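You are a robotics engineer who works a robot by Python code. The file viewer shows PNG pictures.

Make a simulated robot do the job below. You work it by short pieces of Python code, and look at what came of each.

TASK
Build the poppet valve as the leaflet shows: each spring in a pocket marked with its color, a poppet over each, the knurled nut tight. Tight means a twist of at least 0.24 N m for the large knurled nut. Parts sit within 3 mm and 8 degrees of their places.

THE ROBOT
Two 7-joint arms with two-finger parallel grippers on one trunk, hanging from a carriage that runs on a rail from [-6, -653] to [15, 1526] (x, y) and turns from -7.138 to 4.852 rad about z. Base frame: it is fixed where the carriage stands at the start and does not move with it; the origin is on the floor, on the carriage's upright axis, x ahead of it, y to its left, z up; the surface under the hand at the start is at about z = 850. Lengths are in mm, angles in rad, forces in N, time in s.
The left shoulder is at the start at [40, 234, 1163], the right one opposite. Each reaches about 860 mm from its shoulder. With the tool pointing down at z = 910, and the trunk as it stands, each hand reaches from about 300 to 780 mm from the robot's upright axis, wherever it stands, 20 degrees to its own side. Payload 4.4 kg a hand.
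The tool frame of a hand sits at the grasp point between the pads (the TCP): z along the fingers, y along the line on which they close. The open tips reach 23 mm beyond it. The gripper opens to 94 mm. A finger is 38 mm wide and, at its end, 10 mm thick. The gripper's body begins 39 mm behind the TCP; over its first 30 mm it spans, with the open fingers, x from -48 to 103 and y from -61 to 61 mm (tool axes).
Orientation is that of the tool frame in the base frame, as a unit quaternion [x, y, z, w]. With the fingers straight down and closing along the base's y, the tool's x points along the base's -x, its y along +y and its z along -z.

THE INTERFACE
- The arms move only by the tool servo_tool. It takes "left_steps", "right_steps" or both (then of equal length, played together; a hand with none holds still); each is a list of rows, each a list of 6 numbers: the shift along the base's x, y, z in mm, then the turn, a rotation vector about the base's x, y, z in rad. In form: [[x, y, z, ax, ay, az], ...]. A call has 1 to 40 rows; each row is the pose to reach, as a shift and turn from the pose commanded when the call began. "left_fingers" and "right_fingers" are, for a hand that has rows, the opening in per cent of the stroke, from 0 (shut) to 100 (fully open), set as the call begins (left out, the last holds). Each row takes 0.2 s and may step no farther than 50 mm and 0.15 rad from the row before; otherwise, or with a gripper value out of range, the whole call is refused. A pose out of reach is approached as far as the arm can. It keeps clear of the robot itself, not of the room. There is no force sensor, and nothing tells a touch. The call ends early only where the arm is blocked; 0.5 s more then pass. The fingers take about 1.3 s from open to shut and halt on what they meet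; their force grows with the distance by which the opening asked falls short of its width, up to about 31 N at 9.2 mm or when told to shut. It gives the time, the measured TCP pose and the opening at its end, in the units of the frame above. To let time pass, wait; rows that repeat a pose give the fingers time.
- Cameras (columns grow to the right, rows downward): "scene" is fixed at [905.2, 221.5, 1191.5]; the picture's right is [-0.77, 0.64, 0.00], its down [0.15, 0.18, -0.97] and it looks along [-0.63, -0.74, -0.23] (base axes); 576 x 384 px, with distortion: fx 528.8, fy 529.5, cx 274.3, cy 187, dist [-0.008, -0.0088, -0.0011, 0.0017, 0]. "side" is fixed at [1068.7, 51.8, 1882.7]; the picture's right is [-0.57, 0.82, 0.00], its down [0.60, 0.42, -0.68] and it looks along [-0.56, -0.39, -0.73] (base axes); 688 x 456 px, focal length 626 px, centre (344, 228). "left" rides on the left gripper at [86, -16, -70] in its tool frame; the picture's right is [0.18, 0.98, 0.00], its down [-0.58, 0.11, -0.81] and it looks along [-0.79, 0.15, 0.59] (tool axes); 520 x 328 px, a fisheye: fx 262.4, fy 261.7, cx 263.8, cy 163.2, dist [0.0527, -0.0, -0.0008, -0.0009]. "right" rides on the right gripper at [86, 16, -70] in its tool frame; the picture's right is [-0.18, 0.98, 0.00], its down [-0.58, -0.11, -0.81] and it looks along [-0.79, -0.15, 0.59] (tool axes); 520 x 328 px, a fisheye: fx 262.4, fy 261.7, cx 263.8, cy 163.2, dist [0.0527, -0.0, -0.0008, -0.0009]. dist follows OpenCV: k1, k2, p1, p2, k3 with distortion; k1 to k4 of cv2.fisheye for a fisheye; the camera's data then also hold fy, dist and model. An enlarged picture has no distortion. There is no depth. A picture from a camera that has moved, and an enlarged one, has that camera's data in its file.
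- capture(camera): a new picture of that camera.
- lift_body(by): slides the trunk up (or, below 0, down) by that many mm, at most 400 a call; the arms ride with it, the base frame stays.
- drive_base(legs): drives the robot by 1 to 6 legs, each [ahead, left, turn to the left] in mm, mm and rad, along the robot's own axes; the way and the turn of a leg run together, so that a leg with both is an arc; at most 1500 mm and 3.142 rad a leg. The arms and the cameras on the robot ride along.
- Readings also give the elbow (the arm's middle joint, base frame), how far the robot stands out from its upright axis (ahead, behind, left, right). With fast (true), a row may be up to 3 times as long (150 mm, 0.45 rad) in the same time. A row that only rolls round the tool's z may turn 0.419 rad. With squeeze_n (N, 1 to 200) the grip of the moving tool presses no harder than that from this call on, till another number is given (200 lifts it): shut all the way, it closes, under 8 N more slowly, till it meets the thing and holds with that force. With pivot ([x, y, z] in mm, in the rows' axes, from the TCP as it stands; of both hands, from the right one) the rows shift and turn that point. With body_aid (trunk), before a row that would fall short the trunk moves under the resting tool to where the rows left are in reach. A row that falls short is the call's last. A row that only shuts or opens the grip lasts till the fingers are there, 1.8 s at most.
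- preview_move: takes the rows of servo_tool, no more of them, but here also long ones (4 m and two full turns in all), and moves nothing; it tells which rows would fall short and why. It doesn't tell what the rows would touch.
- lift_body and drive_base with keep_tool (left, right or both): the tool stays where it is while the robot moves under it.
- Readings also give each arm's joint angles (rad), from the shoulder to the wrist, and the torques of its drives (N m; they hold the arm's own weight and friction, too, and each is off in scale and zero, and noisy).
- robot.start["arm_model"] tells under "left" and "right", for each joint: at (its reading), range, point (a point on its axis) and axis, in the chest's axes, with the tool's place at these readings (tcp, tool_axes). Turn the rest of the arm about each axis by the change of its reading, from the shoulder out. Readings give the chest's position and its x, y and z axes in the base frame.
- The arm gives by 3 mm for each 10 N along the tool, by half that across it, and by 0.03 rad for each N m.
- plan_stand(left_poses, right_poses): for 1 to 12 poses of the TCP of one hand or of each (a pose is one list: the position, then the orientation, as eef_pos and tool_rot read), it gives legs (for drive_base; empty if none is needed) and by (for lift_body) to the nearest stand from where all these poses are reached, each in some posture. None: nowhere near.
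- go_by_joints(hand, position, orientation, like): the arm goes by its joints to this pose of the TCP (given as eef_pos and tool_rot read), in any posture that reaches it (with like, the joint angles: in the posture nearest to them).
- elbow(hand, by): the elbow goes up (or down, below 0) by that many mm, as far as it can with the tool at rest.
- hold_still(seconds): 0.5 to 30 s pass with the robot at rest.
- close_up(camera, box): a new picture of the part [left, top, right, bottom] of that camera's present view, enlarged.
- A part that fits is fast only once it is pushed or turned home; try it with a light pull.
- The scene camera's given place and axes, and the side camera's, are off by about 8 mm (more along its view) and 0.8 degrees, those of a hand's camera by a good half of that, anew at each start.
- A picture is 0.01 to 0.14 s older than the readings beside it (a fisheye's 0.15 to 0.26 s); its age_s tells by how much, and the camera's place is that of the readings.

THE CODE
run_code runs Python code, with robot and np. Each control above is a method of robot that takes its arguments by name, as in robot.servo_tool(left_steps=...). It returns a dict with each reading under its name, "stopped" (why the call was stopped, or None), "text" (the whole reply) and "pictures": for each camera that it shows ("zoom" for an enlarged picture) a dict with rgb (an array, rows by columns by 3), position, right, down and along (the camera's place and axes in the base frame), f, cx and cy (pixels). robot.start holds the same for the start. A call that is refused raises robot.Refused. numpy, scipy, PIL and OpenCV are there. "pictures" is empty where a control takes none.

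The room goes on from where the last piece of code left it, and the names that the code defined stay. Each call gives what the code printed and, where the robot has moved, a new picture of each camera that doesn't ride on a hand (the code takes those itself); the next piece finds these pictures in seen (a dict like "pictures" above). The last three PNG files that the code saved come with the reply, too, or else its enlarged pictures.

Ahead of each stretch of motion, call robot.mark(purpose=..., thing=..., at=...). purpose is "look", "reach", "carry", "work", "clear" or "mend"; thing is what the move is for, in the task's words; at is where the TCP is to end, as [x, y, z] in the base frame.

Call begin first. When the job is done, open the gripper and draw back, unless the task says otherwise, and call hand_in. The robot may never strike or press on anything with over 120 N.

Request:
begin()

```text
The code runs in /workdir/runs/start0.
time: 0.0
left_eef_pos: [482.2, -89.5, 1163.5]
left_tool_rot: [-0.001, 1.0, 0.0, 0.0]
left_grip_width: 93.9
left_joint angles: [1.606, -0.019, -1.131, 1.422, 1.541, -2.011, 1.445]
left_joint torques: [30.96, 1.77, 7.21, 0.4, -0.09, -0.13, 0.15]
left_elbow: [412.2, 200.5, 1190.4]
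right_eef_pos: [335.9, -409.8, 1193.8]
right_tool_rot: [0.0, 1.0, 0.0, 0.0]
right_grip_width: 94.3
right_joint angles: [0.136, 2.08, 0.143, 2.136, 2.149, -1.529, 0.557]
right_joint torques: [6.03, 14.26, 6.85, -5.09, 0.03, -0.14, -0.02]
right_elbow: [44.5, -559.1, 1351.9]
trunk travel left (down, up): [-300.0, 470.0]
robot x, y, heading: [-0.1, 0.5, 0.001]
stands out: [530.0, 94.0, 300.0, 643.0]
chest position: [-0.0, -1.1, 1163.7]
chest axes: [[1.0, 0.0, 0.0], [0.0, 1.0, 0.0], [0.0, 0.0, 1.0]]
at 0 s; pictures: scene, side
```

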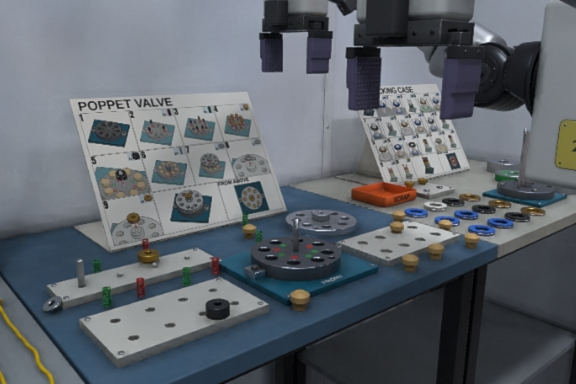

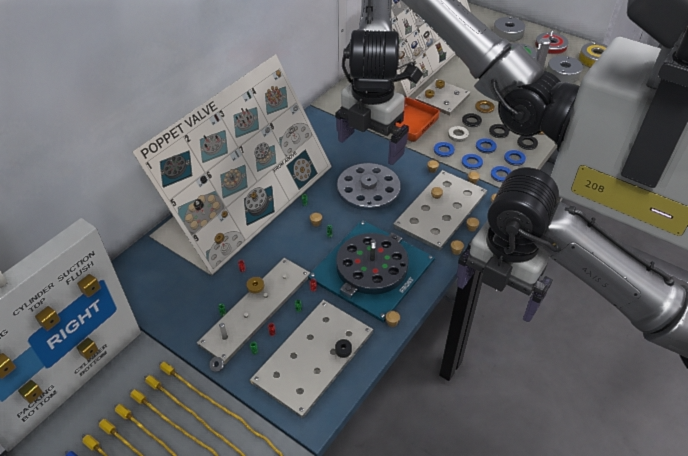

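```python
from PIL import Image
import json
print(robot.start.keys())
def sv(p,name):
    Image.fromarray(np.asarray(p['rgb']).astype(np.uint8)).save(name)
r=robot.close_up(camera='scene',box=[60,85,300,255])
print(r['text']); z=r['pictures']['zoom']; print({k:v for k,v in z.items() if k!='rgb'}, z['rgb'].shape)
r=robot.close_up(camera='side',box=[125,50,345,280])
z=r['pictures']['zoom']; print({k:v for k,v in z.items() if k!='rgb'}, z['rgb'].shape)
```

```text
dict_keys(['stopped', 'text', 'time', 'left_eef_pos', 'left_tool_rot', 'left_grip_width', 'left_joint angles', 'left_joint torques', 'left_elbow', 'right_eef_pos', 'right_tool_rot', 'right_grip_width', 'right_joint angles', 'right_joint torques', 'right_elbow', 'trunk travel left (down, up)', 'robot x, y, heading', 'stands out', 'chest position', 'chest axes', 'pictures', 'arm_model'])
2.25 times; it has an f, cx and cy of its own
{'position': array([ 905.2,  221.5, 1191.5]), 'right': array([-0.7654,  0.6435,  0.    ]), 'down': array([ 0.1492,  0.1775, -0.9727]), 'along': array([-0.626 , -0.7445, -0.2319]), 'f': 1192.1, 'cx': 501.5, 'cy': 230.0, 'age_s': 0.075} (384, 576, 3)
{'position': array([1068.7,   51.8, 1882.7]), 'right': array([-0.5747,  0.8184,  0.    ]), 'down': array([ 0.5966,  0.419 , -0.6845]), 'along': array([-0.5602, -0.3934, -0.729 ]), 'f': 1242.0, 'cx': 560.1, 'cy': 352.9, 'age_s': 0.086} (456, 688, 3)
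at 0 s; pictures: 002_zoom.png, 003_zoom.png
```

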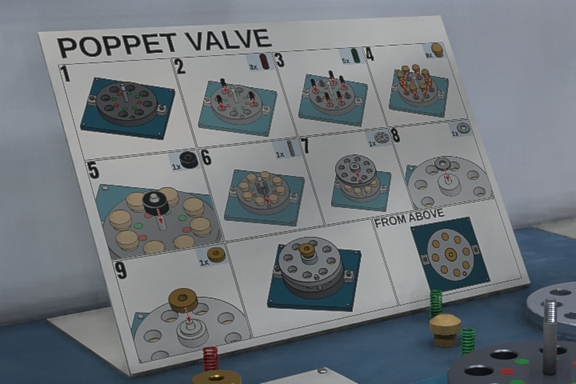

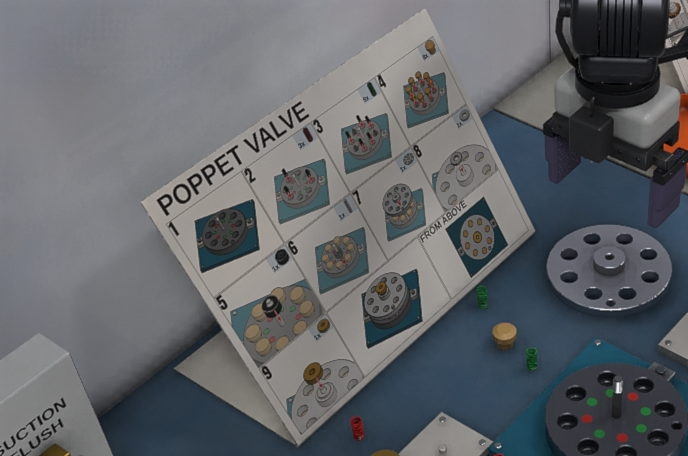

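```python
def cu(cam,box,name=None):
    r=robot.close_up(camera=cam,box=box)
    z=r['pictures']['zoom']
    if name: sv(z,name)
    return z
a=cu('scene',[78,105,174,169]); b=cu('scene',[165,98,261,162]); c=cu('scene',[85,148,181,212]); d=cu('scene',[170,135,266,199]);e=cu('scene',[95,185,191,249]);f=cu('scene',[180,175,276,239])
Image.fromarray(np.vstack([np.hstack([a['rgb'],b['rgb']]),np.hstack([c['rgb'],d['rgb']]),np.hstack([e['rgb'],f['rgb']])])).save('leaf.png')
```

```text
at 0 s; pictures: leaf.png
```

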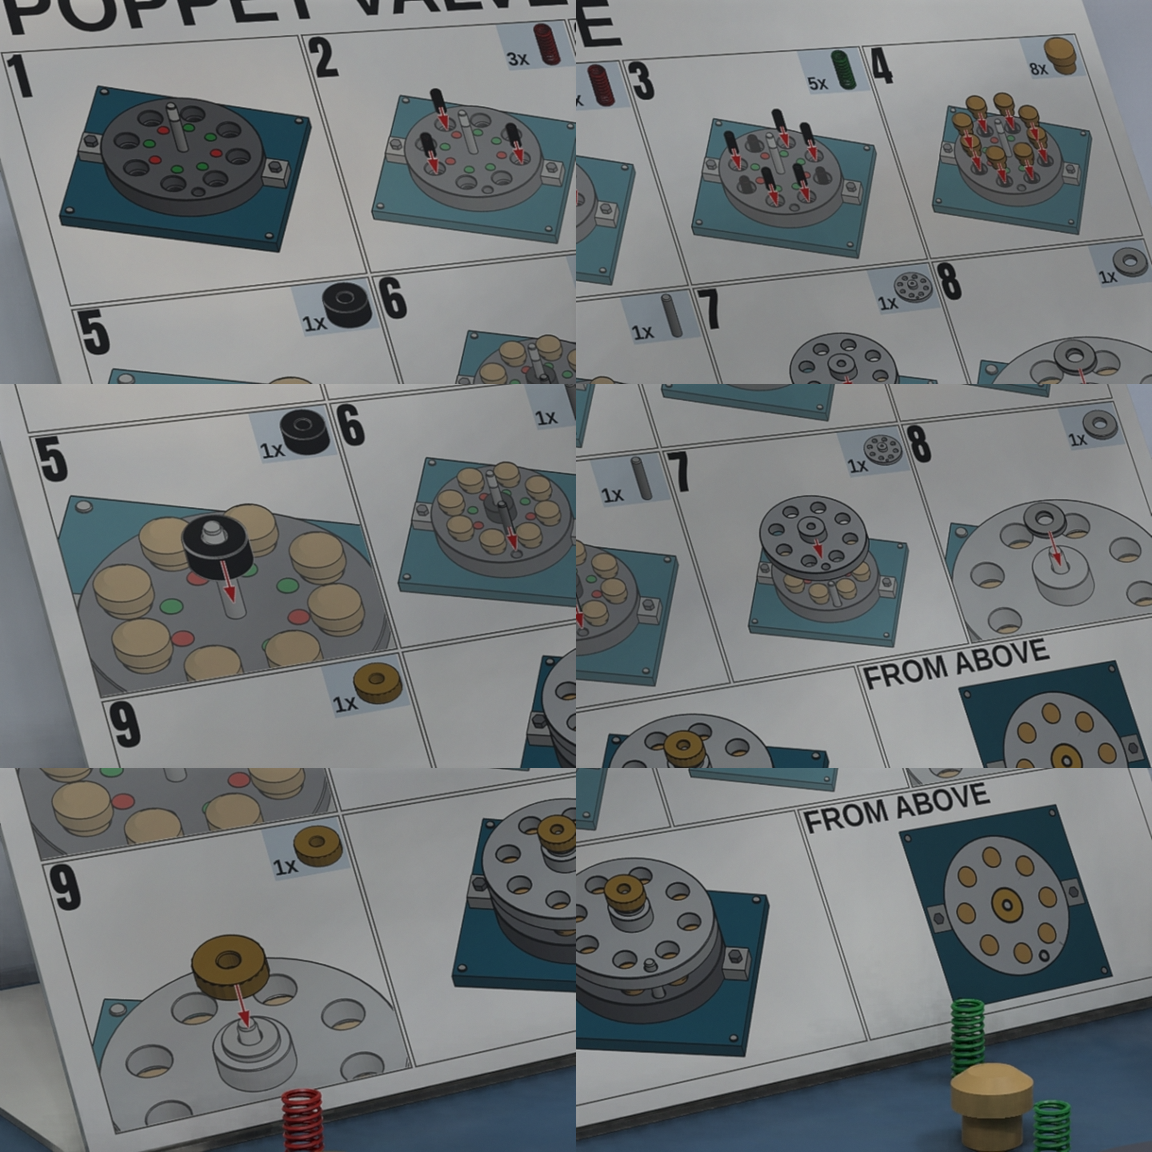

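```python
a=cu('side',[185,150,505,420],'s1.png')
b=cu('scene',[30,190,290,370],'s2.png')
c=cu('scene',[210,170,500,330],'s3.png')
```

```text
at 0 s; pictures: s1.png, s2.png, s3.png
```

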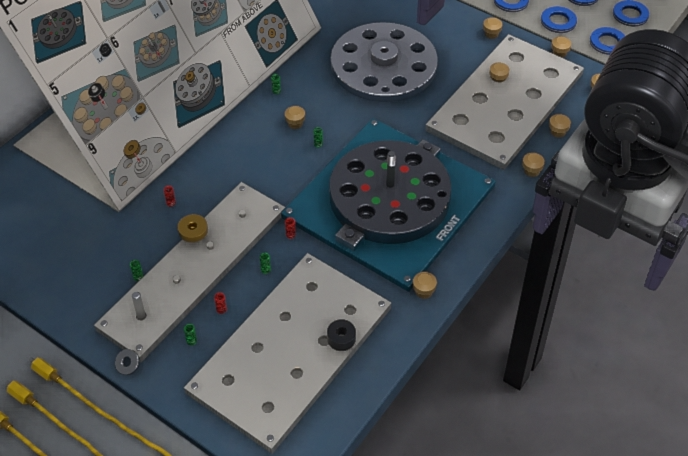

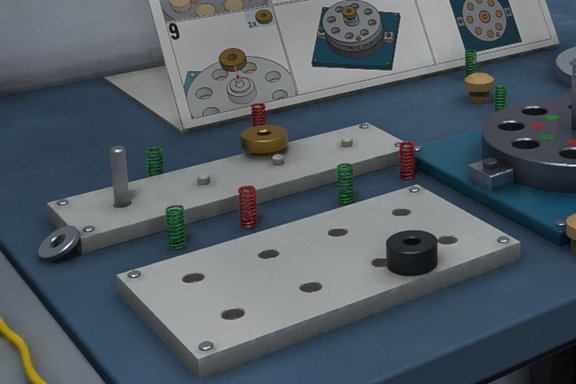

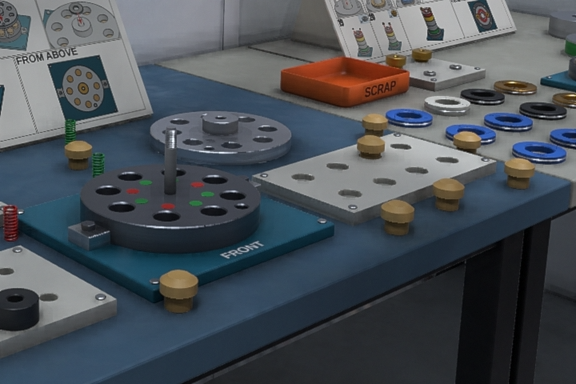

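```python
for cam in ['left','right']:
    r=robot.capture(camera=cam)
    p=r['pictures'][cam]
    print(cam,{k:v for k,v in p.items() if k!='rgb'})
    sv(p,cam+'.png')
print(robot.start['arm_model'])
print({k:{kk:vv for kk,vv in v.items() if kk!='rgb'} for k,v in robot.start['pictures'].items()})
```

```text
left {'position': array([ 396. , -104.8, 1236.3]), 'right': array([-1.863e-01,  9.825e-01,  7.000e-04]), 'down': array([0.582 , 0.1098, 0.8057]), 'along': array([ 0.7916,  0.1505, -0.5922]), 'f': 262.4, 'cx': 263.8, 'cy': 163.2, 'fy': 261.7, 'dist': array([ 0.0527, -0.    , -0.0008, -0.0009]), 'model': 'fisheye', 'age_s': 0.185}
right {'position': array([ 248.7, -392.7, 1262.3]), 'right': array([ 1.850e-01,  9.828e-01, -8.000e-04]), 'down': array([ 0.5825, -0.1089,  0.8056]), 'along': array([ 0.7915, -0.1495, -0.5926]), 'f': 262.4, 'cx': 263.8, 'cy': 163.2, 'fy': 261.7, 'dist': array([ 0.0527, -0.    , -0.0008, -0.0009]), 'model': 'fisheye', 'age_s': 0.192}
{'left': {'at': [1.60605, -0.01937, -1.13167, 1.42332, 1.54078, -2.0101, 1.44513], 'range': [[-1.15192, 2.96706], [-0.40143, 2.56563], [-2.56563, 2.56563], [0.03491, 2.51327], [-2.86234, 2.86234], [-2.00713, 2.00713], [-3.00197, 3.00197]], 'point': [[40.0, 161.4, 0.0], [40.0, 234.4, 0.0], [152.3, 232.2, 4.0], [413.2, 198.8, 26.5], [456.2, 108.9, 69.8], [481.6, -89.9, 163.9], [481.6, -89.9, 108.9]], 'axis': [[0.0, -1.0, 0.0], [-0.0352, 0.0, 0.9994], [-0.9992, 0.0193, -0.0352], [0.0237, -0.425, -0.9049], [-0.1148, 0.898, -0.4248], [-0.9919, -0.1266, 0.0003], [0.0004, -0.0005, 1.0]], 'slides': [False, False, False, False, False, False, False], 'tcp': [481.5, -89.8, 1.9], 'tool_axes': [[-1.0, -0.0012, 0.0004], [-0.0012, 1.0, 0.0005], [-0.0004, 0.0005, -1.0]]}, 'right': {'at': [0.13614, 2.08043, 0.14294, 2.13716, 2.1485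, -1.52856, 0.55641], 'range': [[-1.15192, 2.96706], [-0.40143, 2.56563], [-2.56563, 2.56563], [0.03491, 2.51327], [-2.86234, 2.86234], [-2.00713, 2.00713], [-3.00197, 3.00197]], 'point': [[40.0, -161.4, 0.0], [40.0, -234.3, 0.0], [32.6, -332.4, 54.3], [45.3, -559.1, 189.1], [148.2, -526.1, 201.8], [336.1, -409.4, 192.5], [336.1, -409.4, 137.5]], 'axis': [[0.0, -1.0, 0.0], [-0.9907, 0.0, -0.1357], [-0.0662, -0.8729, 0.4834], [-0.2583, 0.4829, 0.8367], [0.8488, 0.527, -0.0421], [0.5275, -0.8496, 0.0005], [0.0004, -0.0004, -1.0]], 'slides': [False, False, False, False, False, False, False], 'tcp': [336.1, -409.5, 30.5], 'tool_axes': [[-1.0, 0.0008, -0.0004], [0.0008, 1.0, -0.0004], [0.0004, -0.0004, -1.0]]}}
{'scene': {'position': array([ 905.2,  221.5, 1191.5]), 'right': array([-0.7654,  0.6435,  0.    ]), 'down': array([ 0.1492,  0.1775, -0.9727]), 'along': array([-0.626 , -0.7445, -0.2319]), 'f': 528.8, 'cx': 274.3, 'cy': 187.0, 'fy': 529.5, 'dist': array([-0.008 , -0.0088, -0.0011,  0.0017,  0.    ]), 'model': 'radial', 'age_s': 0.075}, 'right': {'position': array([ 248.7, -392.7, 1262.3]), 'right': array([ 1.850e-01,  9.828e-01, -8.000e-04]), 'down': array([ 0.5825, -0.1089,  0.8056]), 'along': array([ 0.7915, -0.1495, -0.5926]), 'f': 262.4, 'cx': 263.8, 'cy': 163.2, 'fy': 261.7, 'dist': array([ 0.0527, -0.    , -0.0008, -0.0009]), 'model': 'fisheye', 'age_s': 0.192}, 'left': {'position': array([ 396. , -104.8, 1236.3]), 'right': array([-1.863e-01,  9.825e-01,  7.000e-04]), 'down': array([0.582 , 0.1098, 0.8057]), 'along': array([ 0.7916,  0.1505, -0.5922]), 'f': 262.4, 'cx': 263.8, 'cy': 163.2, 'fy': 261.7, 'dist': array([ 0.0527, -0.    , -0.0008, -0.0009]), 'model': 'fisheye', 'age_s': 0.185}, 'side': {'position': array([1068.7,   51.8, 1882.7]), 'right': array([-0.5747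,  0.8184,  0.    ]), 'down': array([ 0.5966,  0.419 , -0.6845]), 'along': array([-0.5602, -0.3934, -0.729 ]), 'f': 626.4, 'cx': 344.0, 'cy': 228.0, 'age_s': 0.086}}
at 0 s; pictures: left.png, right.png
```

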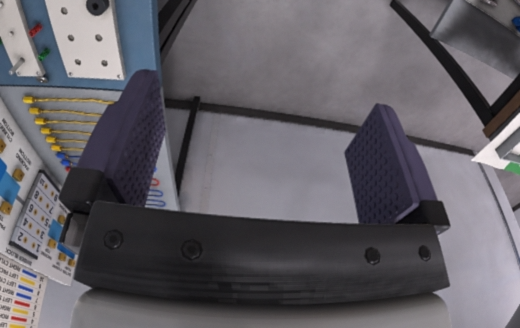

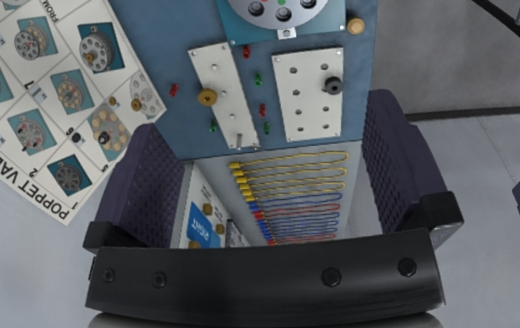

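```python
import cv2, pickle
from scipy.spatial.transform import Rotation as Rot
from scipy.optimize import least_squares
from PIL import ImageDraw
PICS={}
def cu(cam,box,name=None,save=True):
    r=robot.close_up(camera=cam,box=[int(round(b)) for b in box])
    z=dict(r['pictures']['zoom']); z['cam']=cam; z['box']=box
    z['read']={k:v for k,v in r.items() if k not in('pictures','text')}
    if name:
        PICS[name]=z
        if save: sv(z,name+'.png')
    return z
def ray(p,u,v):
    x=(u-p['cx'])/p['f']; y=(v-p['cy'])/p.get('fy',p['f'])
    if p.get('model')=='fisheye':
        q=cv2.fisheye.undistortPoints(np.array([[[x,y]]],float),np.eye(3),np.array(p['dist'],float))[0,0]; x,y=q
    elif p.get('model')=='radial':
        q=cv2.undistortPoints(np.array([[[x,y]]],float),np.eye(3),np.array(p['dist'],float))[0,0]; x,y=q
    d=x*np.array(p['right'])+y*np.array(p['down'])+np.array(p['along'])
    return np.array(p['position'],float),d/np.linalg.norm(d)
def onz(p,u,v,z):
    o,d=ray(p,u,v); return o+d*(z-o[2])/d[2]
def tri(rs):
    A=np.zeros((3,3));b=np.zeros(3)
    for o,d in rs:
        M=np.eye(3)-np.outer(d,d);A+=M;b+=M@o
    X=np.linalg.solve(A,b)
    return X,[round(float(np.linalg.norm(np.cross(X-o,d))),2) for o,d in rs]
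np.set_printoptions(precision=2,suppress=True,linewidth=160)
z=cu('side',[312,222,427,298],'sd_base')
print(z['read'].keys())
z=cu('scene',[240,215,360,295],'sc_base')
```

```text
dict_keys(['stopped', '5.98 times; it has an f, cx and cy of its own'])
at 0 s; pictures: sd_base.png, sc_base.png
```

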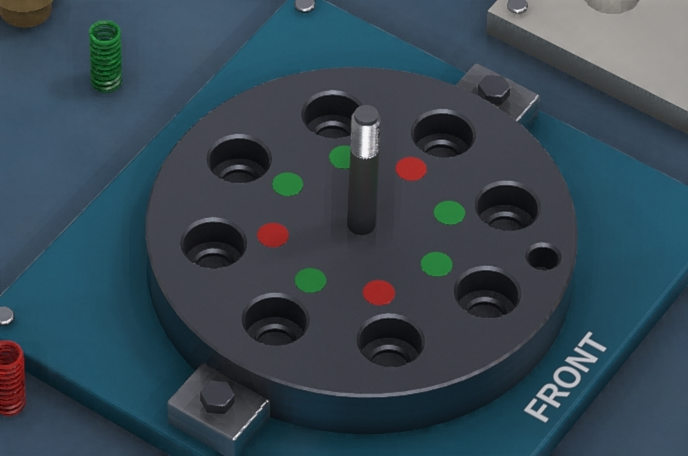

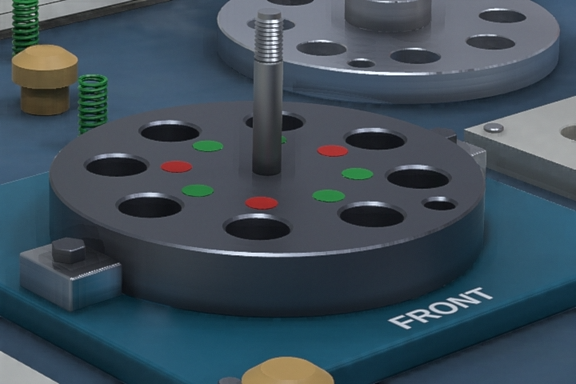

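```python
z=cu('side',[185,300,300,376],'sd_rackA')
z=cu('side',[220,250,335,326],'sd_rackB')
z=cu('side',[295,160,410,236],'sd_plate')
```

```text
at 0 s; pictures: sd_rackA.png, sd_rackB.png, sd_plate.png
```

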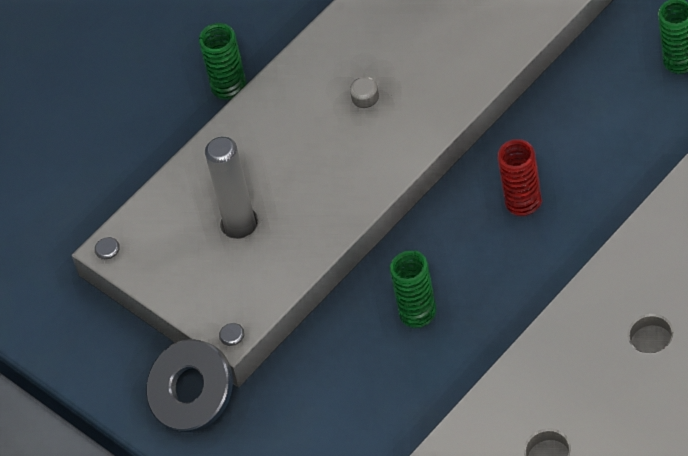

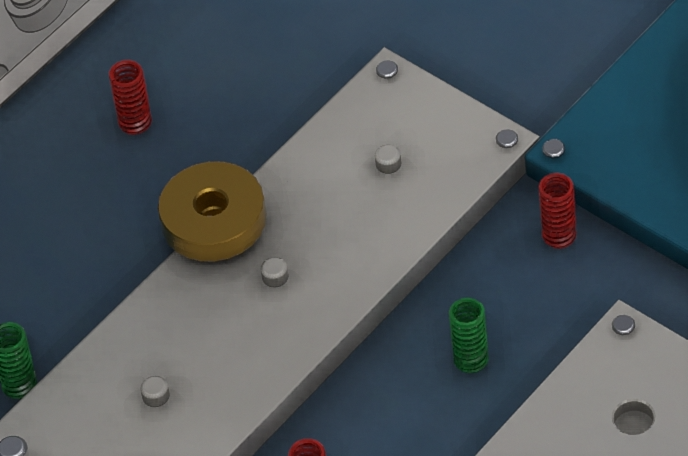

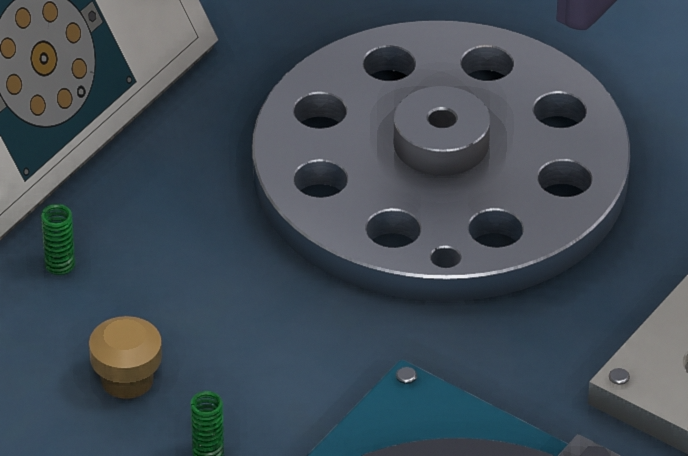

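```python
z=cu('side',[385,155,500,231],'sd_popA')
z=cu('side',[375,200,490,276],'sd_popB')
z=cu('side',[295,295,410,371],'sd_spacer')
```

```text
at 0 s; pictures: sd_popA.png, sd_popB.png, sd_spacer.png
```

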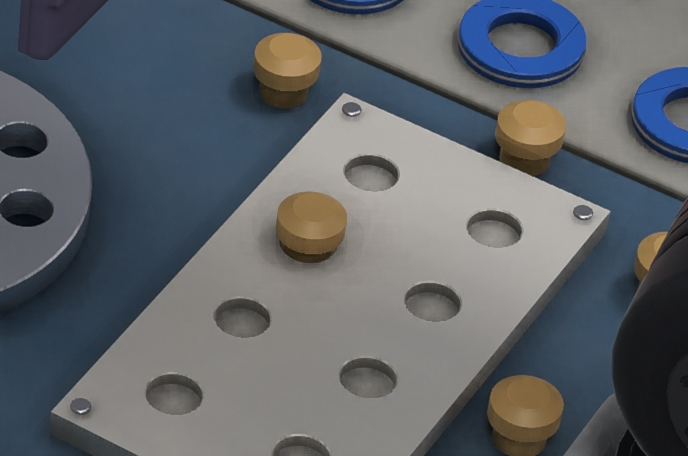

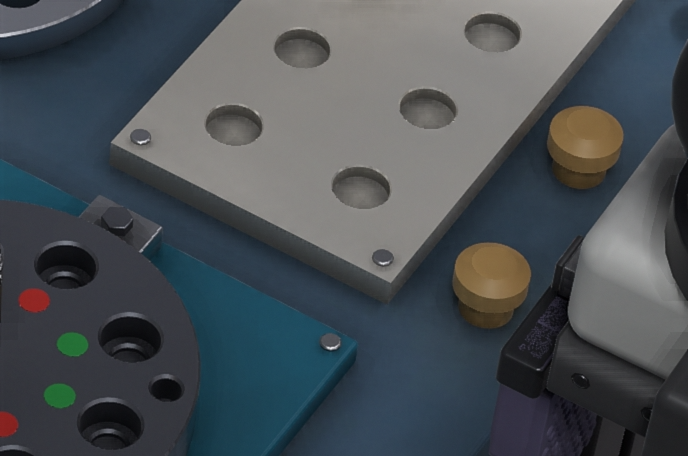

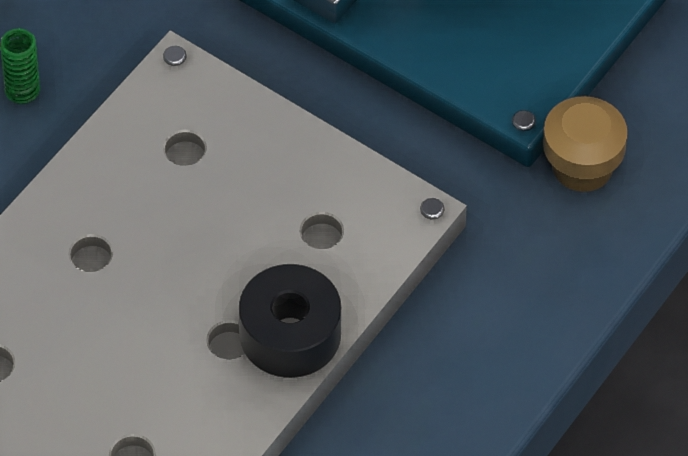

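```python
z=cu('scene',[35,252,131,316],'sc_rackA')
z=cu('scene',[125,232,221,296],'sc_rackB')
z=cu('scene',[385,200,481,280],'sc_pop')
```

```text
at 0 s; pictures: sc_rackA.png, sc_rackB.png, sc_pop.png
```

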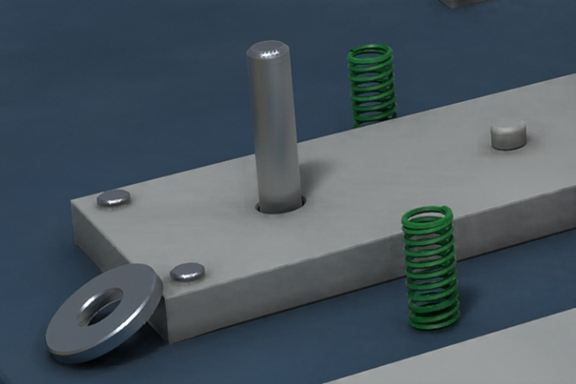

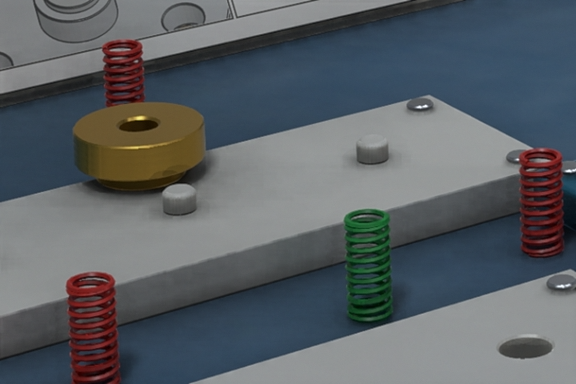

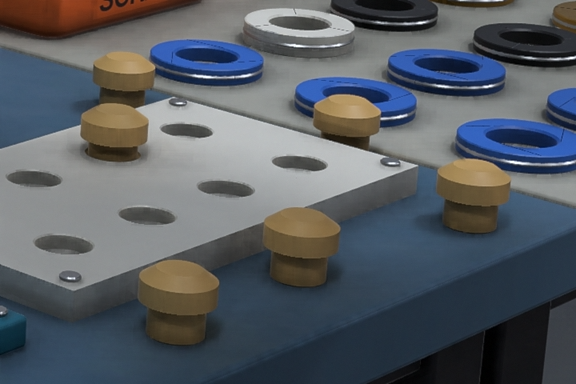

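```python
z=cu('right',[160,0,290,82],'r0_a'); print({k:v for k,v in z.items() if k!='rgb'},z['rgb'].shape)
z=cu('right',[240,0,370,82],'r0_b')
z=cu('right',[190,60,350,160],'r0_c')
```

```text
{'position': array([ 248.7, -392.7, 1262.3]), 'right': array([ 0.18,  0.98, -0.  ]), 'down': array([ 0.58, -0.11,  0.81]), 'along': array([ 0.79, -0.15, -0.59]), 'f': 894.7, 'cx': 419.2, 'cy': 733.5, 'age_s': 0.192, 'cam': 'right', 'box': [160, 0, 290, 82], 'read': {'stopped': None, '3.41 times; it has an f, cx and cy of its own': ''}} (520, 520, 3)
at 0 s; pictures: r0_a.png, r0_b.png, r0_c.png
```

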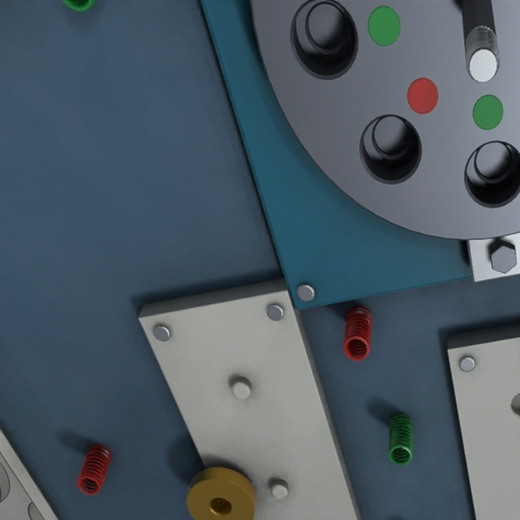

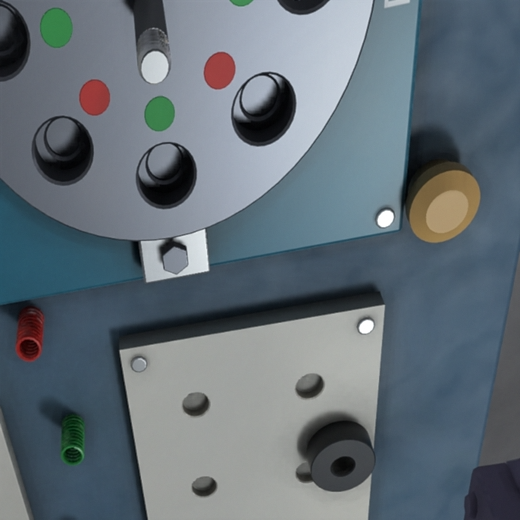

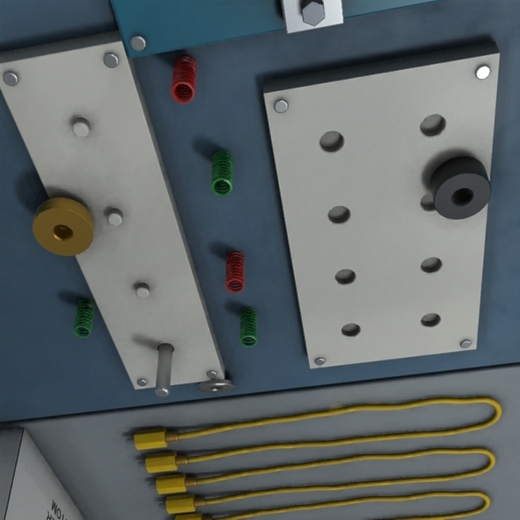

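```python
z=cu('left',[0,0,140,90],'l0_a'); print({k:v for k,v in z.items() if k!='rgb'},z['rgb'].shape)
z=cu('scene',[335,20,485,125],'sc_gl')
z=cu('side',[445,220,575,326],'sd_gl')
```

```text
{'position': array([ 396. , -104.8, 1236.3]), 'right': array([-0.19,  0.98,  0.  ]), 'down': array([0.58, 0.11, 0.81]), 'along': array([ 0.79,  0.15, -0.59]), 'f': 428.1, 'cx': 740.6, 'cy': 555.0, 'age_s': 0.185, 'cam': 'left', 'box': [0, 0, 140, 90], 'read': {'stopped': None, '1.63 times; it has an f, cx and cy of its own': ''}} (520, 520, 3)
at 0 s; pictures: l0_a.png, sc_gl.png, sd_gl.png
```

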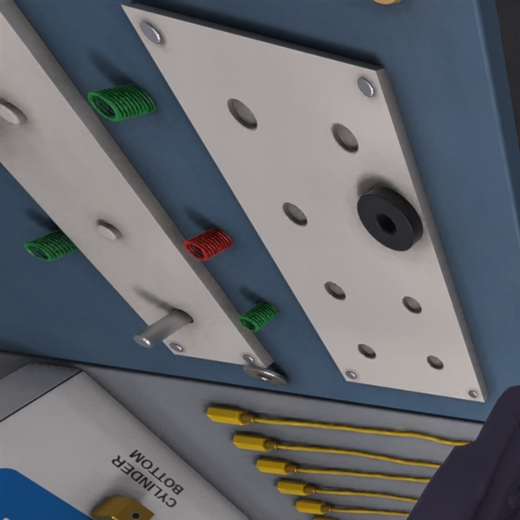

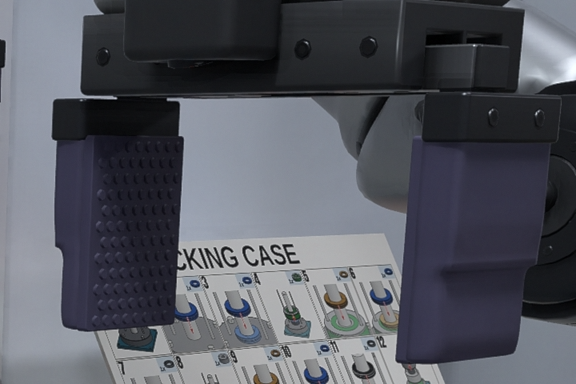

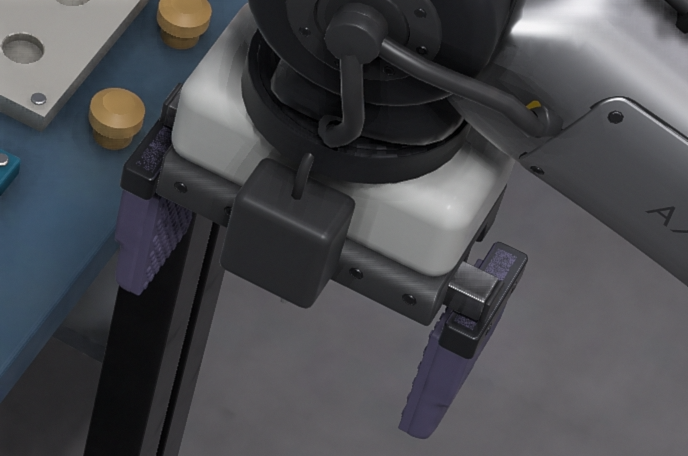

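```python
def blobs(p,col,amin=30):
    im=np.asarray(p['rgb']).astype(float)
    R,G,B=im[...,0],im[...,1],im[...,2]
    m=((R>G*1.5)&(R>B*1.4)&(R>70)) if col=='r' else ((G>R*1.3)&(G>B*1.25)&(G>50))
    n,l,st,c=cv2.connectedComponentsWithStats(m.astype(np.uint8))
    return [(np.round(c[i],1).tolist(),int(st[i,4]),st[i,:4].tolist()) for i in range(1,n) if st[i,4]>amin]
for n in ['sd_base','sc_base','r0_a','r0_b']:
    print(n)
    for c in 'rg':
        for b in blobs(PICS[n],c,100): print('  ',c,b)
for k in ['left_eef_pos','left_tool_rot','right_eef_pos','right_tool_rot']: print(k,list(robot.start[k]))
for n in ['r0_a','l0_a']: print([list(PICS[n][k]) for k in ['position','right','down','along']])
```

```text
sd_base
   r ([410.6, 168.3], 636, [395, 156, 32, 25])
   r ([272.5, 234.5], 654, [257, 222, 32, 26])
   r ([378.4, 292.2], 704, [362, 279, 34, 27])
   r ([12.0, 379.0], 1543, [0, 341, 26, 75])
   g ([105.4, 54.9], 1892, [89, 20, 33, 73])
   g ([340.6, 156.7], 455, [329, 145, 23, 24])
   g ([287.2, 183.8], 621, [272, 172, 32, 25])
   g ([449.0, 212.3], 637, [433, 200, 33, 25])
   g ([436.1, 263.8], 670, [420, 251, 33, 26])
   g ([310.0, 280.0], 657, [294, 268, 33, 25])
sc_base
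   r ([332.2, 150.4], 301, [317, 145, 31, 12])
   r ([176.0, 166.4], 305, [161, 161, 31, 12])
   r ([261.2, 202.6], 367, [245, 196, 33, 14])
   g ([25.2, 21.6], 858, [12, 0, 27, 51])
   g ([92.4, 99.8], 957, [78, 75, 29, 58])
   g ([207.3, 145.7], 283, [192, 140, 31, 12])
   g ([356.8, 173.4], 309, [341, 168, 32, 12])
   g ([197.2, 190.2], 317, [182, 184, 32, 13])
   g ([328.2, 195.5], 324, [312, 190, 33, 12])
r0_a
   r ([422.2, 95.5], 874, [407, 78, 31, 36])
   r ([358.5, 338.9], 613, [343, 311, 29, 50])
   r ([94.3, 475.1], 583, [77, 450, 34, 45])
   g ([78.6, 4.7], 233, [63, 0, 32, 12])
   g ([383.7, 25.6], 1018, [368, 6, 32, 40])
   g ([487.5, 111.9], 811, [473, 95, 30, 35])
   g ([401.3, 442.4], 579, [388, 417, 25, 48])
r0_b
   r ([219.1, 70.1], 894, [204, 52, 31, 37])
   r ([94.1, 97.0], 857, [79, 80, 31, 35])
   r ([30.6, 338.3], 659, [16, 311, 28, 51])
   g ([55.7, 27.4], 1009, [40, 8, 32, 40])
   g ([159.1, 113.4], 799, [145, 97, 29, 34])
   g ([73.2, 441.6], 636, [61, 416, 24, 49])
left_eef_pos [482.2, -89.5, 1163.5]
left_tool_rot [-0.001, 1.0, 0.0, 0.0]
right_eef_pos [335.9, -409.8, 1193.8]
right_tool_rot [0.0, 1.0, 0.0, 0.0]
[[np.float64(248.7), np.float64(-392.7), np.float64(1262.3)], [np.float64(0.185), np.float64(0.9828), np.float64(-0.0008)], [np.float64(0.5825), np.float64(-0.1089), np.float64(0.8056)], [np.float64(0.7915), np.float64(-0.1495), np.float64(-0.5926)]]
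[[np.float64(396.0), np.float64(-104.8), np.float64(1236.3)], [np.float64(-0.1863), np.float64(0.9825), np.float64(0.0007)], [np.float64(0.582), np.float64(0.1098), np.float64(0.8057)], [np.float64(0.7916), np.float64(0.1505), np.float64(-0.5922)]]
at 0 s; pictures: none, as the robot has not moved
```

```python
OBS=[]  # (pic, pointname, u, v, sigma)
def ob(pic,s=1.0,**k):
    for n,(u,v) in k.items(): OBS.append((pic,n,u,v,s))
ob('sd_base',0.5,D0=(410.6,168.3),D1=(449,212.3),D2=(436.1,263.8),D3=(378.4,292.2),D4=(310,280),D5=(272.5,234.5),D6=(287.2,183.8))
ob('sc_base',0.5,D0=(332.2,150.4),D1=(356.8,173.4),D2=(328.2,195.5),D3=(261.2,202.6),D4=(197.2,190.2),D5=(176,166.4),D6=(207.3,145.7))
ob('r0_a',0.5,D6=(383.7,25.6),D5=(422.2,95.5),D4=(487.5,111.9))
ob('r0_b',0.5,D6=(55.7,27.4),D5=(94.1,97),D4=(159.1,113.4),D3=(219.1,70.1))
ob('sd_rackA',A3=(107,246),A4=(232,332),PIN=(221,148))
ob('sd_rackB',A1=(387,67),A2=(507,137),BBL=(553,146),S1=(624,323))
ob('sd_plate',BBR=(406,373),P1=(619,375))
ob('sd_popA',P3=(351,107),P4=(583,211),P1=(81,404))
ob('sd_popB',P1=(141,135),P2=(382,256),BFR=(330,340))
ob('sd_spacer',S1=(175,54),S2=(432,206),BFL=(523,119))
ob('sc_rackA',A3=(114,196),A4=(188,269),PIN=(268,47))
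ob('sc_rackB',A1=(420,102),S1=(562,281))
ob('sc_pop',P3=(178,99),P4=(391,160),P2=(70,274))
ob('sc_base',P1=(493,126),STUD=(269,12))
ob('sd_base',STUD=(366,114))
ob('r0_a',A1=(162,333),A2=(275,312),BBL=(306,292),S1=(467,364),STUD=(483,66))
ob('r0_b',S1=(139,364),S2=(366,326),BFL=(385,218),STUD=(154,67))
ob('r0_c',A1=(11,79),A2=(111,60),BBL=(138,43),S1=(281,106),S2=(483,72),S3=(320,361),S4=(466,344),A3=(143,382),A4=(212,374),PIN=(162,391))
ob('l0_a',1.5,S1=(150,32),S2=(366,87),S3=(352,375),S4=(473,394),A3=(178,348),A4=(249,359),PIN=(141,341))
CAL={c:np.zeros(6) for c in ['scene','side','left','right']}
def camRT(p,cal=None,dp=None):
    R=np.array([p['right'],p['down'],p['along']],float).T
    U,_,Vt=np.linalg.svd(R);R=U@Vt
    t=np.array(p['position'],float)
    c=CAL[p['cam']] if cal is None else cal
    t=t+R@c[:3]; R=R@Rot.from_rotvec(c[3:]).as_matrix()
    if dp is not None:
        t=t+dp[:3]; R=Rot.from_rotvec(dp[3:]).as_matrix()@R
    return R,t
def proj(p,X,cal=None,dp=None):
    if dp is None: dp=p.get('dp')
    R,t=camRT(p,cal,dp); Y=(np.atleast_2d(X)-t)@R
    xy=Y[:,:2]/Y[:,2:]
    if p.get('model')=='fisheye':
        r=np.hypot(Y[:,0],Y[:,1]);th=np.arctan2(r,Y[:,2]);k=p['dist']
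        td=th*(1+k[0]*th**2+k[1]*th**4+k[2]*th**6+k[3]*th**8); xy=Y[:,:2]/r[:,None]*td[:,None]
    elif p.get('model')=='radial':
        k=p['dist'];r2=(xy**2).sum(1);x,y=xy.T
        s=1+k[0]*r2+k[1]*r2**2
        xy=np.c_[x*s+2*k[2]*x*y+k[3]*(r2+2*x*x),y*s+k[2]*(r2+2*y*y)+2*k[3]*x*y]
    uv=np.c_[xy[:,0]*p['f']+p['cx'],xy[:,1]*p.get('fy',p['f'])+p['cy']]
    return uv[0] if np.ndim(X)==1 else uv
def ray(p,u,v):
    if isinstance(p,str): p=PICS[p]
    x=(u-p['cx'])/p['f']; y=(v-p['cy'])/p.get('fy',p['f'])
    if p.get('model')=='fisheye':
        x,y=cv2.fisheye.undistortPoints(np.array([[[x,y]]],float),np.eye(3),np.array(p['dist'],float))[0,0]
    elif p.get('model')=='radial':
        x,y=cv2.undistortPoints(np.array([[[x,y]]],float),np.eye(3),np.array(p['dist'],float))[0,0]
    R,t=camRT(p,None,p.get('dp')); d=R@np.array([x,y,1.])
    return t,d/np.linalg.norm(d)
def posekey(p): return (p['cam'],)+tuple(np.round(p['position'],1))
PT={}
def BA(sp=0.5,sr=0.001,verbose=True,extra=None):
    names=sorted({o[1] for o in OBS})
    names=[n for n in names if len({posekey(PICS[o[0]]) for o in OBS if o[1]==n})>1]
    obs=[o for o in OBS if o[1] in names]
    for n in names:
        if n not in PT: PT[n]=tri([ray(o[0],o[2],o[3]) for o in obs if o[1]==n])[0]
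    cams=list(CAL); keys=sorted({posekey(PICS[o[0]]) for o in obs if PICS[o[0]]['cam'] in('left','right')})
    pics=sorted({o[0] for o in obs})
    grp={pn:(np.array([names.index(o[1]) for o in obs if o[0]==pn]),np.array([[o[2],o[3]] for o in obs if o[0]==pn]),np.array([o[4] for o in obs if o[0]==pn])) for pn in pics}
    x0=np.r_[np.concatenate([CAL[c] for c in cams]),np.zeros(6*len(keys)),np.concatenate([PT[n] for n in names])]
    pri={'scene':[4,4,8,.008,.008,.008],'side':[4,4,8,.008,.008,.008],'left':[2.5,2.5,4,.005,.005,.005],'right':[2.5,2.5,4,.005,.005,.005]}
    nk=24+6*len(keys)
    def f(x):
        C=x[:24].reshape(4,6);D=x[24:nk].reshape(-1,6);P=x[nk:].reshape(-1,3);res=[]
        for pn in pics:
            p=PICS[pn];i,uv,s=grp[pn];k=posekey(p)
            res.append(((proj(p,P[i],C[cams.index(p['cam'])],D[keys.index(k)] if k in keys else np.zeros(6))-uv)/s[:,None]).ravel())
        for j,c in enumerate(cams): res.append(C[j]/pri[c])
        res.append((D/np.array([sp]*3+[sr]*3)).ravel())
        if extra: res.append(extra(dict(zip(names,P)),dict(zip(cams,C))))
        return np.concatenate(res)
    s=least_squares(f,x0,x_scale='jac',loss='soft_l1',f_scale=2)
    x=s.x
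    for j,c in enumerate(cams): CAL[c]=x[6*j:6*j+6]
    D=x[24:nk].reshape(-1,6)
    for p in PICS.values():
        if posekey(p) in keys: p['dp']=D[keys.index(posekey(p))]
    for n,P in zip(names,x[nk:].reshape(-1,3)): PT[n]=P
    sd=np.sqrt(np.diag(np.linalg.inv(s.jac.T@s.jac)))
    if verbose:
        for j,c in enumerate(cams): print(c,CAL[c][:3],CAL[c][3:]*1000,'sd',sd[6*j:6*j+3],sd[6*j+3:6*j+6]*1000)
        for k,d in zip(keys,D): print(k[0],np.array(k[1:]),d[:3],d[3:]*1000)
        for pn in pics:
            i,uv,sg=grp[pn]; e=proj(PICS[pn],x[nk:].reshape(-1,3)[i])-uv
            print(pn,'rms %.2f'%np.sqrt((e**2).mean()),[(names[a],np.round(b,1).tolist()) for a,b in zip(i,e) if np.abs(b).max()>2])
        for j,n in enumerate(names): print(n,PT[n],sd[nk+3*j:nk+3*j+3])
BA()
```

```text
scene [-0.18 -2.66  1.05] [ 1.88  0.32 -5.89] sd [2.44 2.97 4.25] [3.6  2.89 3.69]
side [ 0.19 -1.22 -2.44] [ 2.98 -4.47 -3.72] sd [3.18 3.31 5.93] [3.2  3.06 3.41]
left [-0.44  1.17  3.29] [-4.91  0.51 -1.5 ] sd [2.03 2.24 2.94] [4.67 3.58 4.  ]
right [ 0.21 -2.38 -0.4 ] [ 6.94 -4.29 -2.7 ] sd [2.2  2.34 2.79] [4.3  3.56 3.52]
left [ 396.  -104.8 1236.3] [ 0.07 -0.01  0.01] [-0.   -0.18  0.05]
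right [ 248.7 -392.7 1262.3] [-0.05  0.02 -0.07] [-0.13  0.26 -0.07]
l0_a rms 0.64 []
r0_a rms 0.27 []
r0_b rms 0.15 []
r0_c rms 0.23 []
sc_base rms 0.22 []
sc_pop rms 0.14 []
sc_rackA rms 0.24 []
sc_rackB rms 0.34 []
sd_base rms 0.12 []
sd_plate rms 0.32 []
sd_popA rms 0.26 []
sd_popB rms 0.29 []
sd_rackA rms 0.50 []
sd_rackB rms 0.28 []
sd_spacer rms 0.24 []
A1 [ 439.31 -550.91  869.33] [2.96 3.01 3.63]
A2 [ 439.51 -496.92  868.66] [2.91 2.78 3.54]
A3 [ 684.59 -552.01  868.73] [3.33 3.13 3.63]
A4 [ 684.81 -498.02  868.57] [3.27 2.9  3.53]
BBL [ 433.51 -480.98  868.82] [2.89 2.72 3.53]
BFL [ 434.73 -306.29  868.1 ] [2.75 2.31 3.4 ]
D0 [ 310.13 -392.94  889.21] [2.86 2.45 3.45]
D1 [ 319.47 -370.84  889.08] [2.83 2.39 3.41]
D2 [ 341.67 -361.84  888.91] [2.79 2.36 3.37]
D3 [ 363.86 -371.07  888.98] [2.77 2.36 3.35]
D4 [ 372.98 -393.3   889.03] [2.78 2.41 3.36]
D5 [ 363.64 -415.43  889.15] [2.8  2.47 3.4 ]
D6 [ 341.42 -424.45  889.25] [2.83 2.5  3.44]
P1 [ 202.44 -414.25  869.09] [3.2  2.64 3.75]
P2 [ 202.7  -310.2   868.38] [3.13 2.44 3.63]
P3 [  -2.87 -413.15  870.09] [4.06 2.92 4.15]
P4 [  -3.04 -308.66  868.83] [3.94 2.69 4.04]
PIN [ 652.51 -525.22  908.5 ] [3.16 2.92 3.38]
S1 [ 480.24 -415.79  868.34] [2.83 2.52 3.41]
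S2 [ 480.83 -311.46  868.44] [2.77 2.3  3.37]
S3 [ 686.25 -416.87  867.58] [3.66 2.78 3.99]
S4 [ 685.62 -312.19  868.83] [3.78 2.48 4.16]
STUD [ 341.65 -393.04  946.17] [2.72 2.32 3.15]
at 0 s; pictures: none, as the robot has not moved
```

```python
def T(*a):
    return tri([ray(*x) for x in a])
def onz(p,u,v,z):
    o,d=ray(p,u,v); return o+d*(z-o[2])/d[2]
def width(p,px,X):
    p=PICS[p]; R,t=camRT(p); return px*((np.array(X)-t)@R[:,2])/p['f']
print('G1 top',T(('sd_rackA',409,264),('sc_rackA',427,217),('r0_c',248,340)))
print('G1 bot',T(('sd_rackA',417,312),('sc_rackA',433,319)))
print('G2 top',T(('sd_rackA',217,36),('sc_rackA',370,53),('r0_c',83,330)))
print('G3 top',T(('sd_rackB',467,311),('sc_rackB',367,217),('r0_a',400,454)))
print('G3 bot',T(('sd_rackB',471,359),('sc_rackB',370,313)))
print('R1 top',T(('sd_rackA',517,153),('sc_rackB',91,281),('r0_c',235,284)))
print('R2 top',T(('sd_rackB',556,185),('sc_rackB',540,155),('r0_a',357,348)))
print('R2 bot',T(('sd_rackB',559,235),('sc_rackB',542,249)))
print('R3 top',T(('sd_rackB',127,72),('sc_rackB',122,47),('r0_a',90,484)))
print('G4 top',T(('sd_base',105,30),('sc_base',93,80)))
print('spring dia',width('sc_rackB',46,[520,-450,880]),width('sd_rackB',37,[520,-450,880]))
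print('nut top',T(('sd_rackB',211,201),('sc_rackB',139,123),('r0_c',63,232)),'dia',width('sc_rackB',131,[540,-545,880]),width('sd_rackB',105,[540,-545,880]))
print('spacer top',T(('sd_spacer',290,305),('r0_b',343,466),('r0_c',462,197)),'dia',width('sd_spacer',102,[540,-320,880]))
print('washer',T(('sd_rackA',187,383),('sc_rackA',100,306)),'dia',width('sd_rackA',90,[700,-490,860]))
print('pin dia',width('sc_rackA',42,PT['PIN']),'stud',width('sc_base',29,PT['STUD']),width('sc_base',25,PT['STUD']))
print('rack corner top',T(('sd_rackA',238,366),('sc_rackA',162,294)),'bot',T(('sd_rackA',240,386),('sc_rackA',168,344)))
for n,(u,v) in dict(k0=(443,133),k1=(506,205),k2=(487,291),k3=(390,340),k4=(275,318),k5=(213,242),k6=(239,158),k7=(333,114),ph=(543,256)).items():
    X=onz('sd_base',u,v,888.9);d=X[:2]-np.array([341.6,-393.1]);print(n,X,np.hypot(*d),np.degrees(np.arctan2(d[1],d[0])))
print('pocket dia',width('sd_base',66,[380,-360,889]),width('sd_base',59,[380,-360,889]),'pin hole',width('sd_base',36,[320,-330,889]),'body',width('sd_base',430,[341,-393,889]))
print('poppet head',width('sd_plate',73,[350,-550,870]),'stem',width('sd_plate',53,[350,-550,870]))
print('poppet top',T(('sd_plate',125,333),('sc_base',45,49)))
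print('plate hole top',onz('sd_plate',442,117,880),'dia',width('sd_plate',377,[160,-520,870]),'hub',width('sd_plate',96,[160,-520,880]))
```

```text
G1 top (array([ 639.8 , -462.45,  881.8 ]), [0.31, 0.34, 0.24])
G1 bot (array([ 640.28, -462.22,  855.37]), [0.04, 0.04])
G2 top (array([ 609.85, -571.46,  882.5 ]), [0.33, 0.17, 0.47])
G3 top (array([ 514.11, -454.89,  882.04]), [0.11, 0.12, 0.08])
G3 bot (array([ 514.44, -454.65,  855.58]), [0.02, 0.02])
R1 top (array([ 587.93, -461.67,  882.02]), [0.07, 0.21, 0.22])
R2 top (array([ 455.32, -462.5 ,  882.77]), [0.14, 0.12, 0.19])
R2 bot (array([ 455.44, -462.48,  855.4 ]), [0.03, 0.03])
R3 top (array([ 502.31, -615.69,  882.84]), [0.15, 0.31, 0.22])
G4 top (array([ 313.46, -524.97,  882.5 ]), [0.13, 0.13])
spring dia 11.823157493050859 12.223887896009261
nut top (array([ 528.24, -554.33,  882.43]), [0.17, 0.15, 0.09]) dia 36.0841800623803 35.436054247805984
spacer top (array([ 545.48, -321.89,  882.95]), [0.08, 0.24, 0.16]) dia 31.984611842367876
washer (array([ 705.08, -498.92,  864.87]), [0.08, 0.08]) dia 28.04757026842328
pin dia 10.421055504391331 stud 9.904821575074337 8.538639288857187
rack corner top (array([ 693.5 , -488.11,  868.71]), [0.7, 0.7]) bot (array([ 692.99, -489.98,  854.95]), [0.36, 0.36])
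k0 [ 289.13 -392.82  888.9 ] 52.47496330284089 179.69354382105237
k1 [ 304.88 -356.42  888.9 ] 51.898741300842204 135.02813925258206
k2 [ 341.75 -340.98  888.9 ] 52.120877807873 89.83285261883755
k3 [ 379.04 -356.33  888.9 ] 52.47953930394117 44.48137067405756
k4 [ 393.75 -393.63  888.9 ] 52.15465906409531 -0.5783652467042677
k5 [ 378.27 -430.45  888.9 ] 52.33854411809241 -45.52870424037908
k6 [ 341.06 -445.39  888.9 ] 52.2918881494688 -90.59170280444964
k7 [ 304.26 -429.95  888.9 ] 52.46033793873429 -135.37500593809784
ph [ 317.25 -333.55  888.9 ] 64.33733421990357 112.24153501331631
pocket dia 22.437414110988996 20.057688371944707 pin hole 12.44620770194734 body 150.1942081130049
poppet head 26.88707421722131 stem 19.520752513873006
poppet top (array([ 302.06, -571.24,  881.61]), [0.05, 0.05])
plate hole top [ 131.7  -542.22  880.  ] dia 148.3444455822328 hub 37.588495652479445
at 0 s; pictures: none, as the robot has not moved
```

```python
z=cu('scene',[272,190,368,254],'sc_plate')
z=cu('scene',[205,200,301,264],'sc_g45')
z=cu('scene',[255,262,351,326],'sc_pop1')
```

```text
at 0 s; pictures: sc_plate.png, sc_g45.png, sc_pop1.png
```

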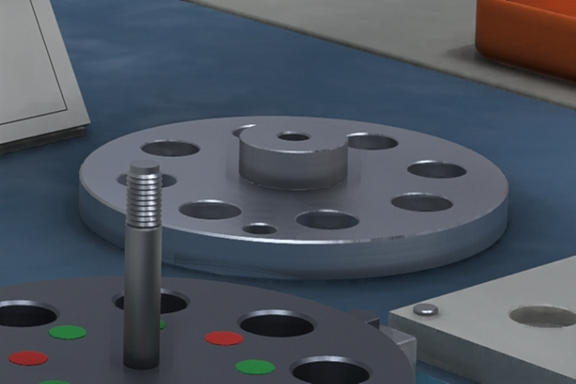

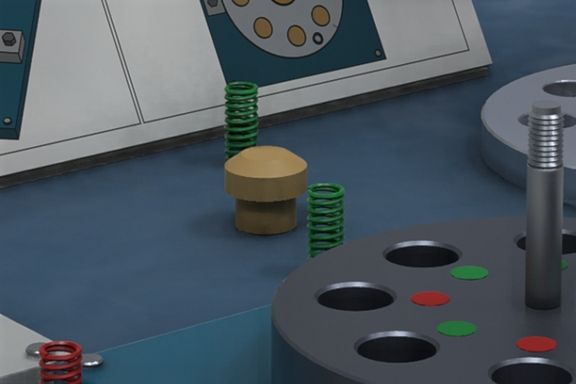

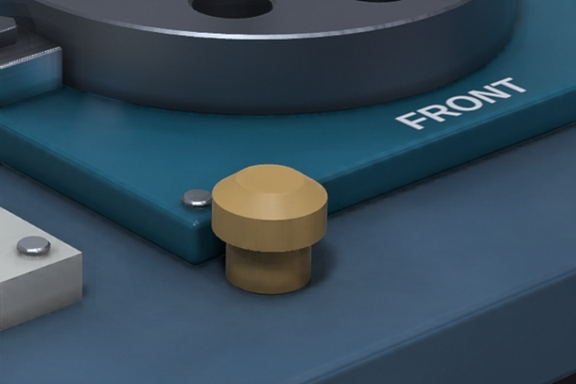

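```python
print('G5',T(('sd_plate',57,214),('sc_g45',241,87)))
print('G4',T(('sd_plate',206,402),('sc_g45',326,189)))
print('Pa',T(('sd_plate',125,333),('sc_g45',266,151)))
print('Pb',T(('sd_spacer',586,122),('sc_pop1',270,178),('r0_b',447,211)))
print('Pc',T(('sd_popB',492,263),('sc_pop',178,267)))
print('Pd',T(('sd_popB',587,127),('sc_pop',302,214)))
print('Pe',onz('sc_pop',474,164,881.5))
print('Pf',T(('sd_popA',531,117),('sc_pop',347,99)))
print('Pg',T(('sd_popA',311,209),('sc_pop',114,109)))
print('Ph',T(('sd_popA',288,49),('sc_pop',124,56)))
print('hub top',T(('sd_plate',442,117),('sc_plate',293,137)))
print('plate pinhole',T(('sd_plate',446,256),('sc_plate',259,229)))
for a,b in [((393,227),(210,209)),((496,227),(327,219)),((565,178),(421,202)),((559,109),(436,169)),((321,178),(147,180)),((320,109),(170,148))]:
    print(' hole',T(('sd_plate',)+a,('sc_plate',)+b))
for c in ['scene','side']:
    p=dict(robot.start['pictures'][c]);p['cam']=c;PICS[c+'0']=p
print('leaflet TL',T(('scene0',68,93),('side0',132,153)),'TR',T(('scene0',252,90),('side0',275,55)))
print('leaflet BL',T(('scene0',107,250),('side0',211,275)),'BR',T(('scene0',288,209),('side0',331,167)))
print('bench corner front +x',onz('side0',322,454,855),'back +x',onz('side0',148,236,855),'back -x',onz('side0',311,105,855))
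print('room corner',onz('side0',563,27,855),onz('side0',460,3,855), onz('side0',615,45,855))
print('trunk low',T(('scene0',530,213),('side0',545,178)))
```

```text
G5 (array([ 267.77, -630.27,  883.89]), [0.11, 0.11])
G4 (array([ 314.23, -524.44,  883.06]), [0.12, 0.12])
Pa (array([ 302.18, -571.14,  881.78]), [0.05, 0.05])
Pb (array([ 431.09, -284.72,  879.44]), [0.26, 0.18, 0.19])
Pc (array([ 192.39, -272.13,  879.75]), [0.06, 0.06])
Pd (array([ 111.97, -275.62,  880.32]), [0.11, 0.11])
Pe [  11.31 -264.71  881.5 ]
Pf (array([ -27.79, -346.18,  881.17]), [0.28, 0.28])
Pg (array([  75.7 , -389.07,  886.53]), [0.18, 0.18])
Ph (array([  -7.12, -446.27,  881.57]), [0.16, 0.16])
hub top (array([ 135.34, -540.1 ,  883.7 ]), [0.18, 0.18])
plate pinhole (array([ 187.99, -502.6 ,  869.74]), [0.31, 0.31])
 hole (array([ 186.63, -528.16,  870.16]), [0.08, 0.08])
 hole (array([ 163.25, -495.47,  870.  ]), [0.11, 0.11])
 hole (array([ 124.28, -488.56,  870.09]), [0.22, 0.22])
 hole (array([  91.21, -512.32,  870.08]), [0.01, 0.01])
 hole (array([ 179.92, -567.28,  869.96]), [0.12, 0.12])
 hole (array([ 147.26, -590.74,  870.31]), [0.12, 0.12])
leaflet TL (array([ 560.63, -791.32, 1134.79]), [2.67, 2.67]) TR (array([ 127.71, -800.07, 1125.67]), [8.28, 8.28])
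leaflet BL (array([ 557.25, -654.83,  865.59]), [1.32, 1.32]) BR (array([ 133.28, -650.62,  866.9 ]), [2.29, 2.29])
bench corner front +x [ 725.53 -238.37  855.  ] back +x [ 550.24 -855.22  855.  ] back -x [ -53.56 -859.16  855.  ]
room corner [-866.2  -452.45  855.  ] [-817.04 -802.19  855.  ] [-854.25 -277.46  855.  ]
trunk low (array([ -59.53, -191.84,  926.54]), [1.78, 1.78])
at 0 s; pictures: none, as the robot has not moved
```

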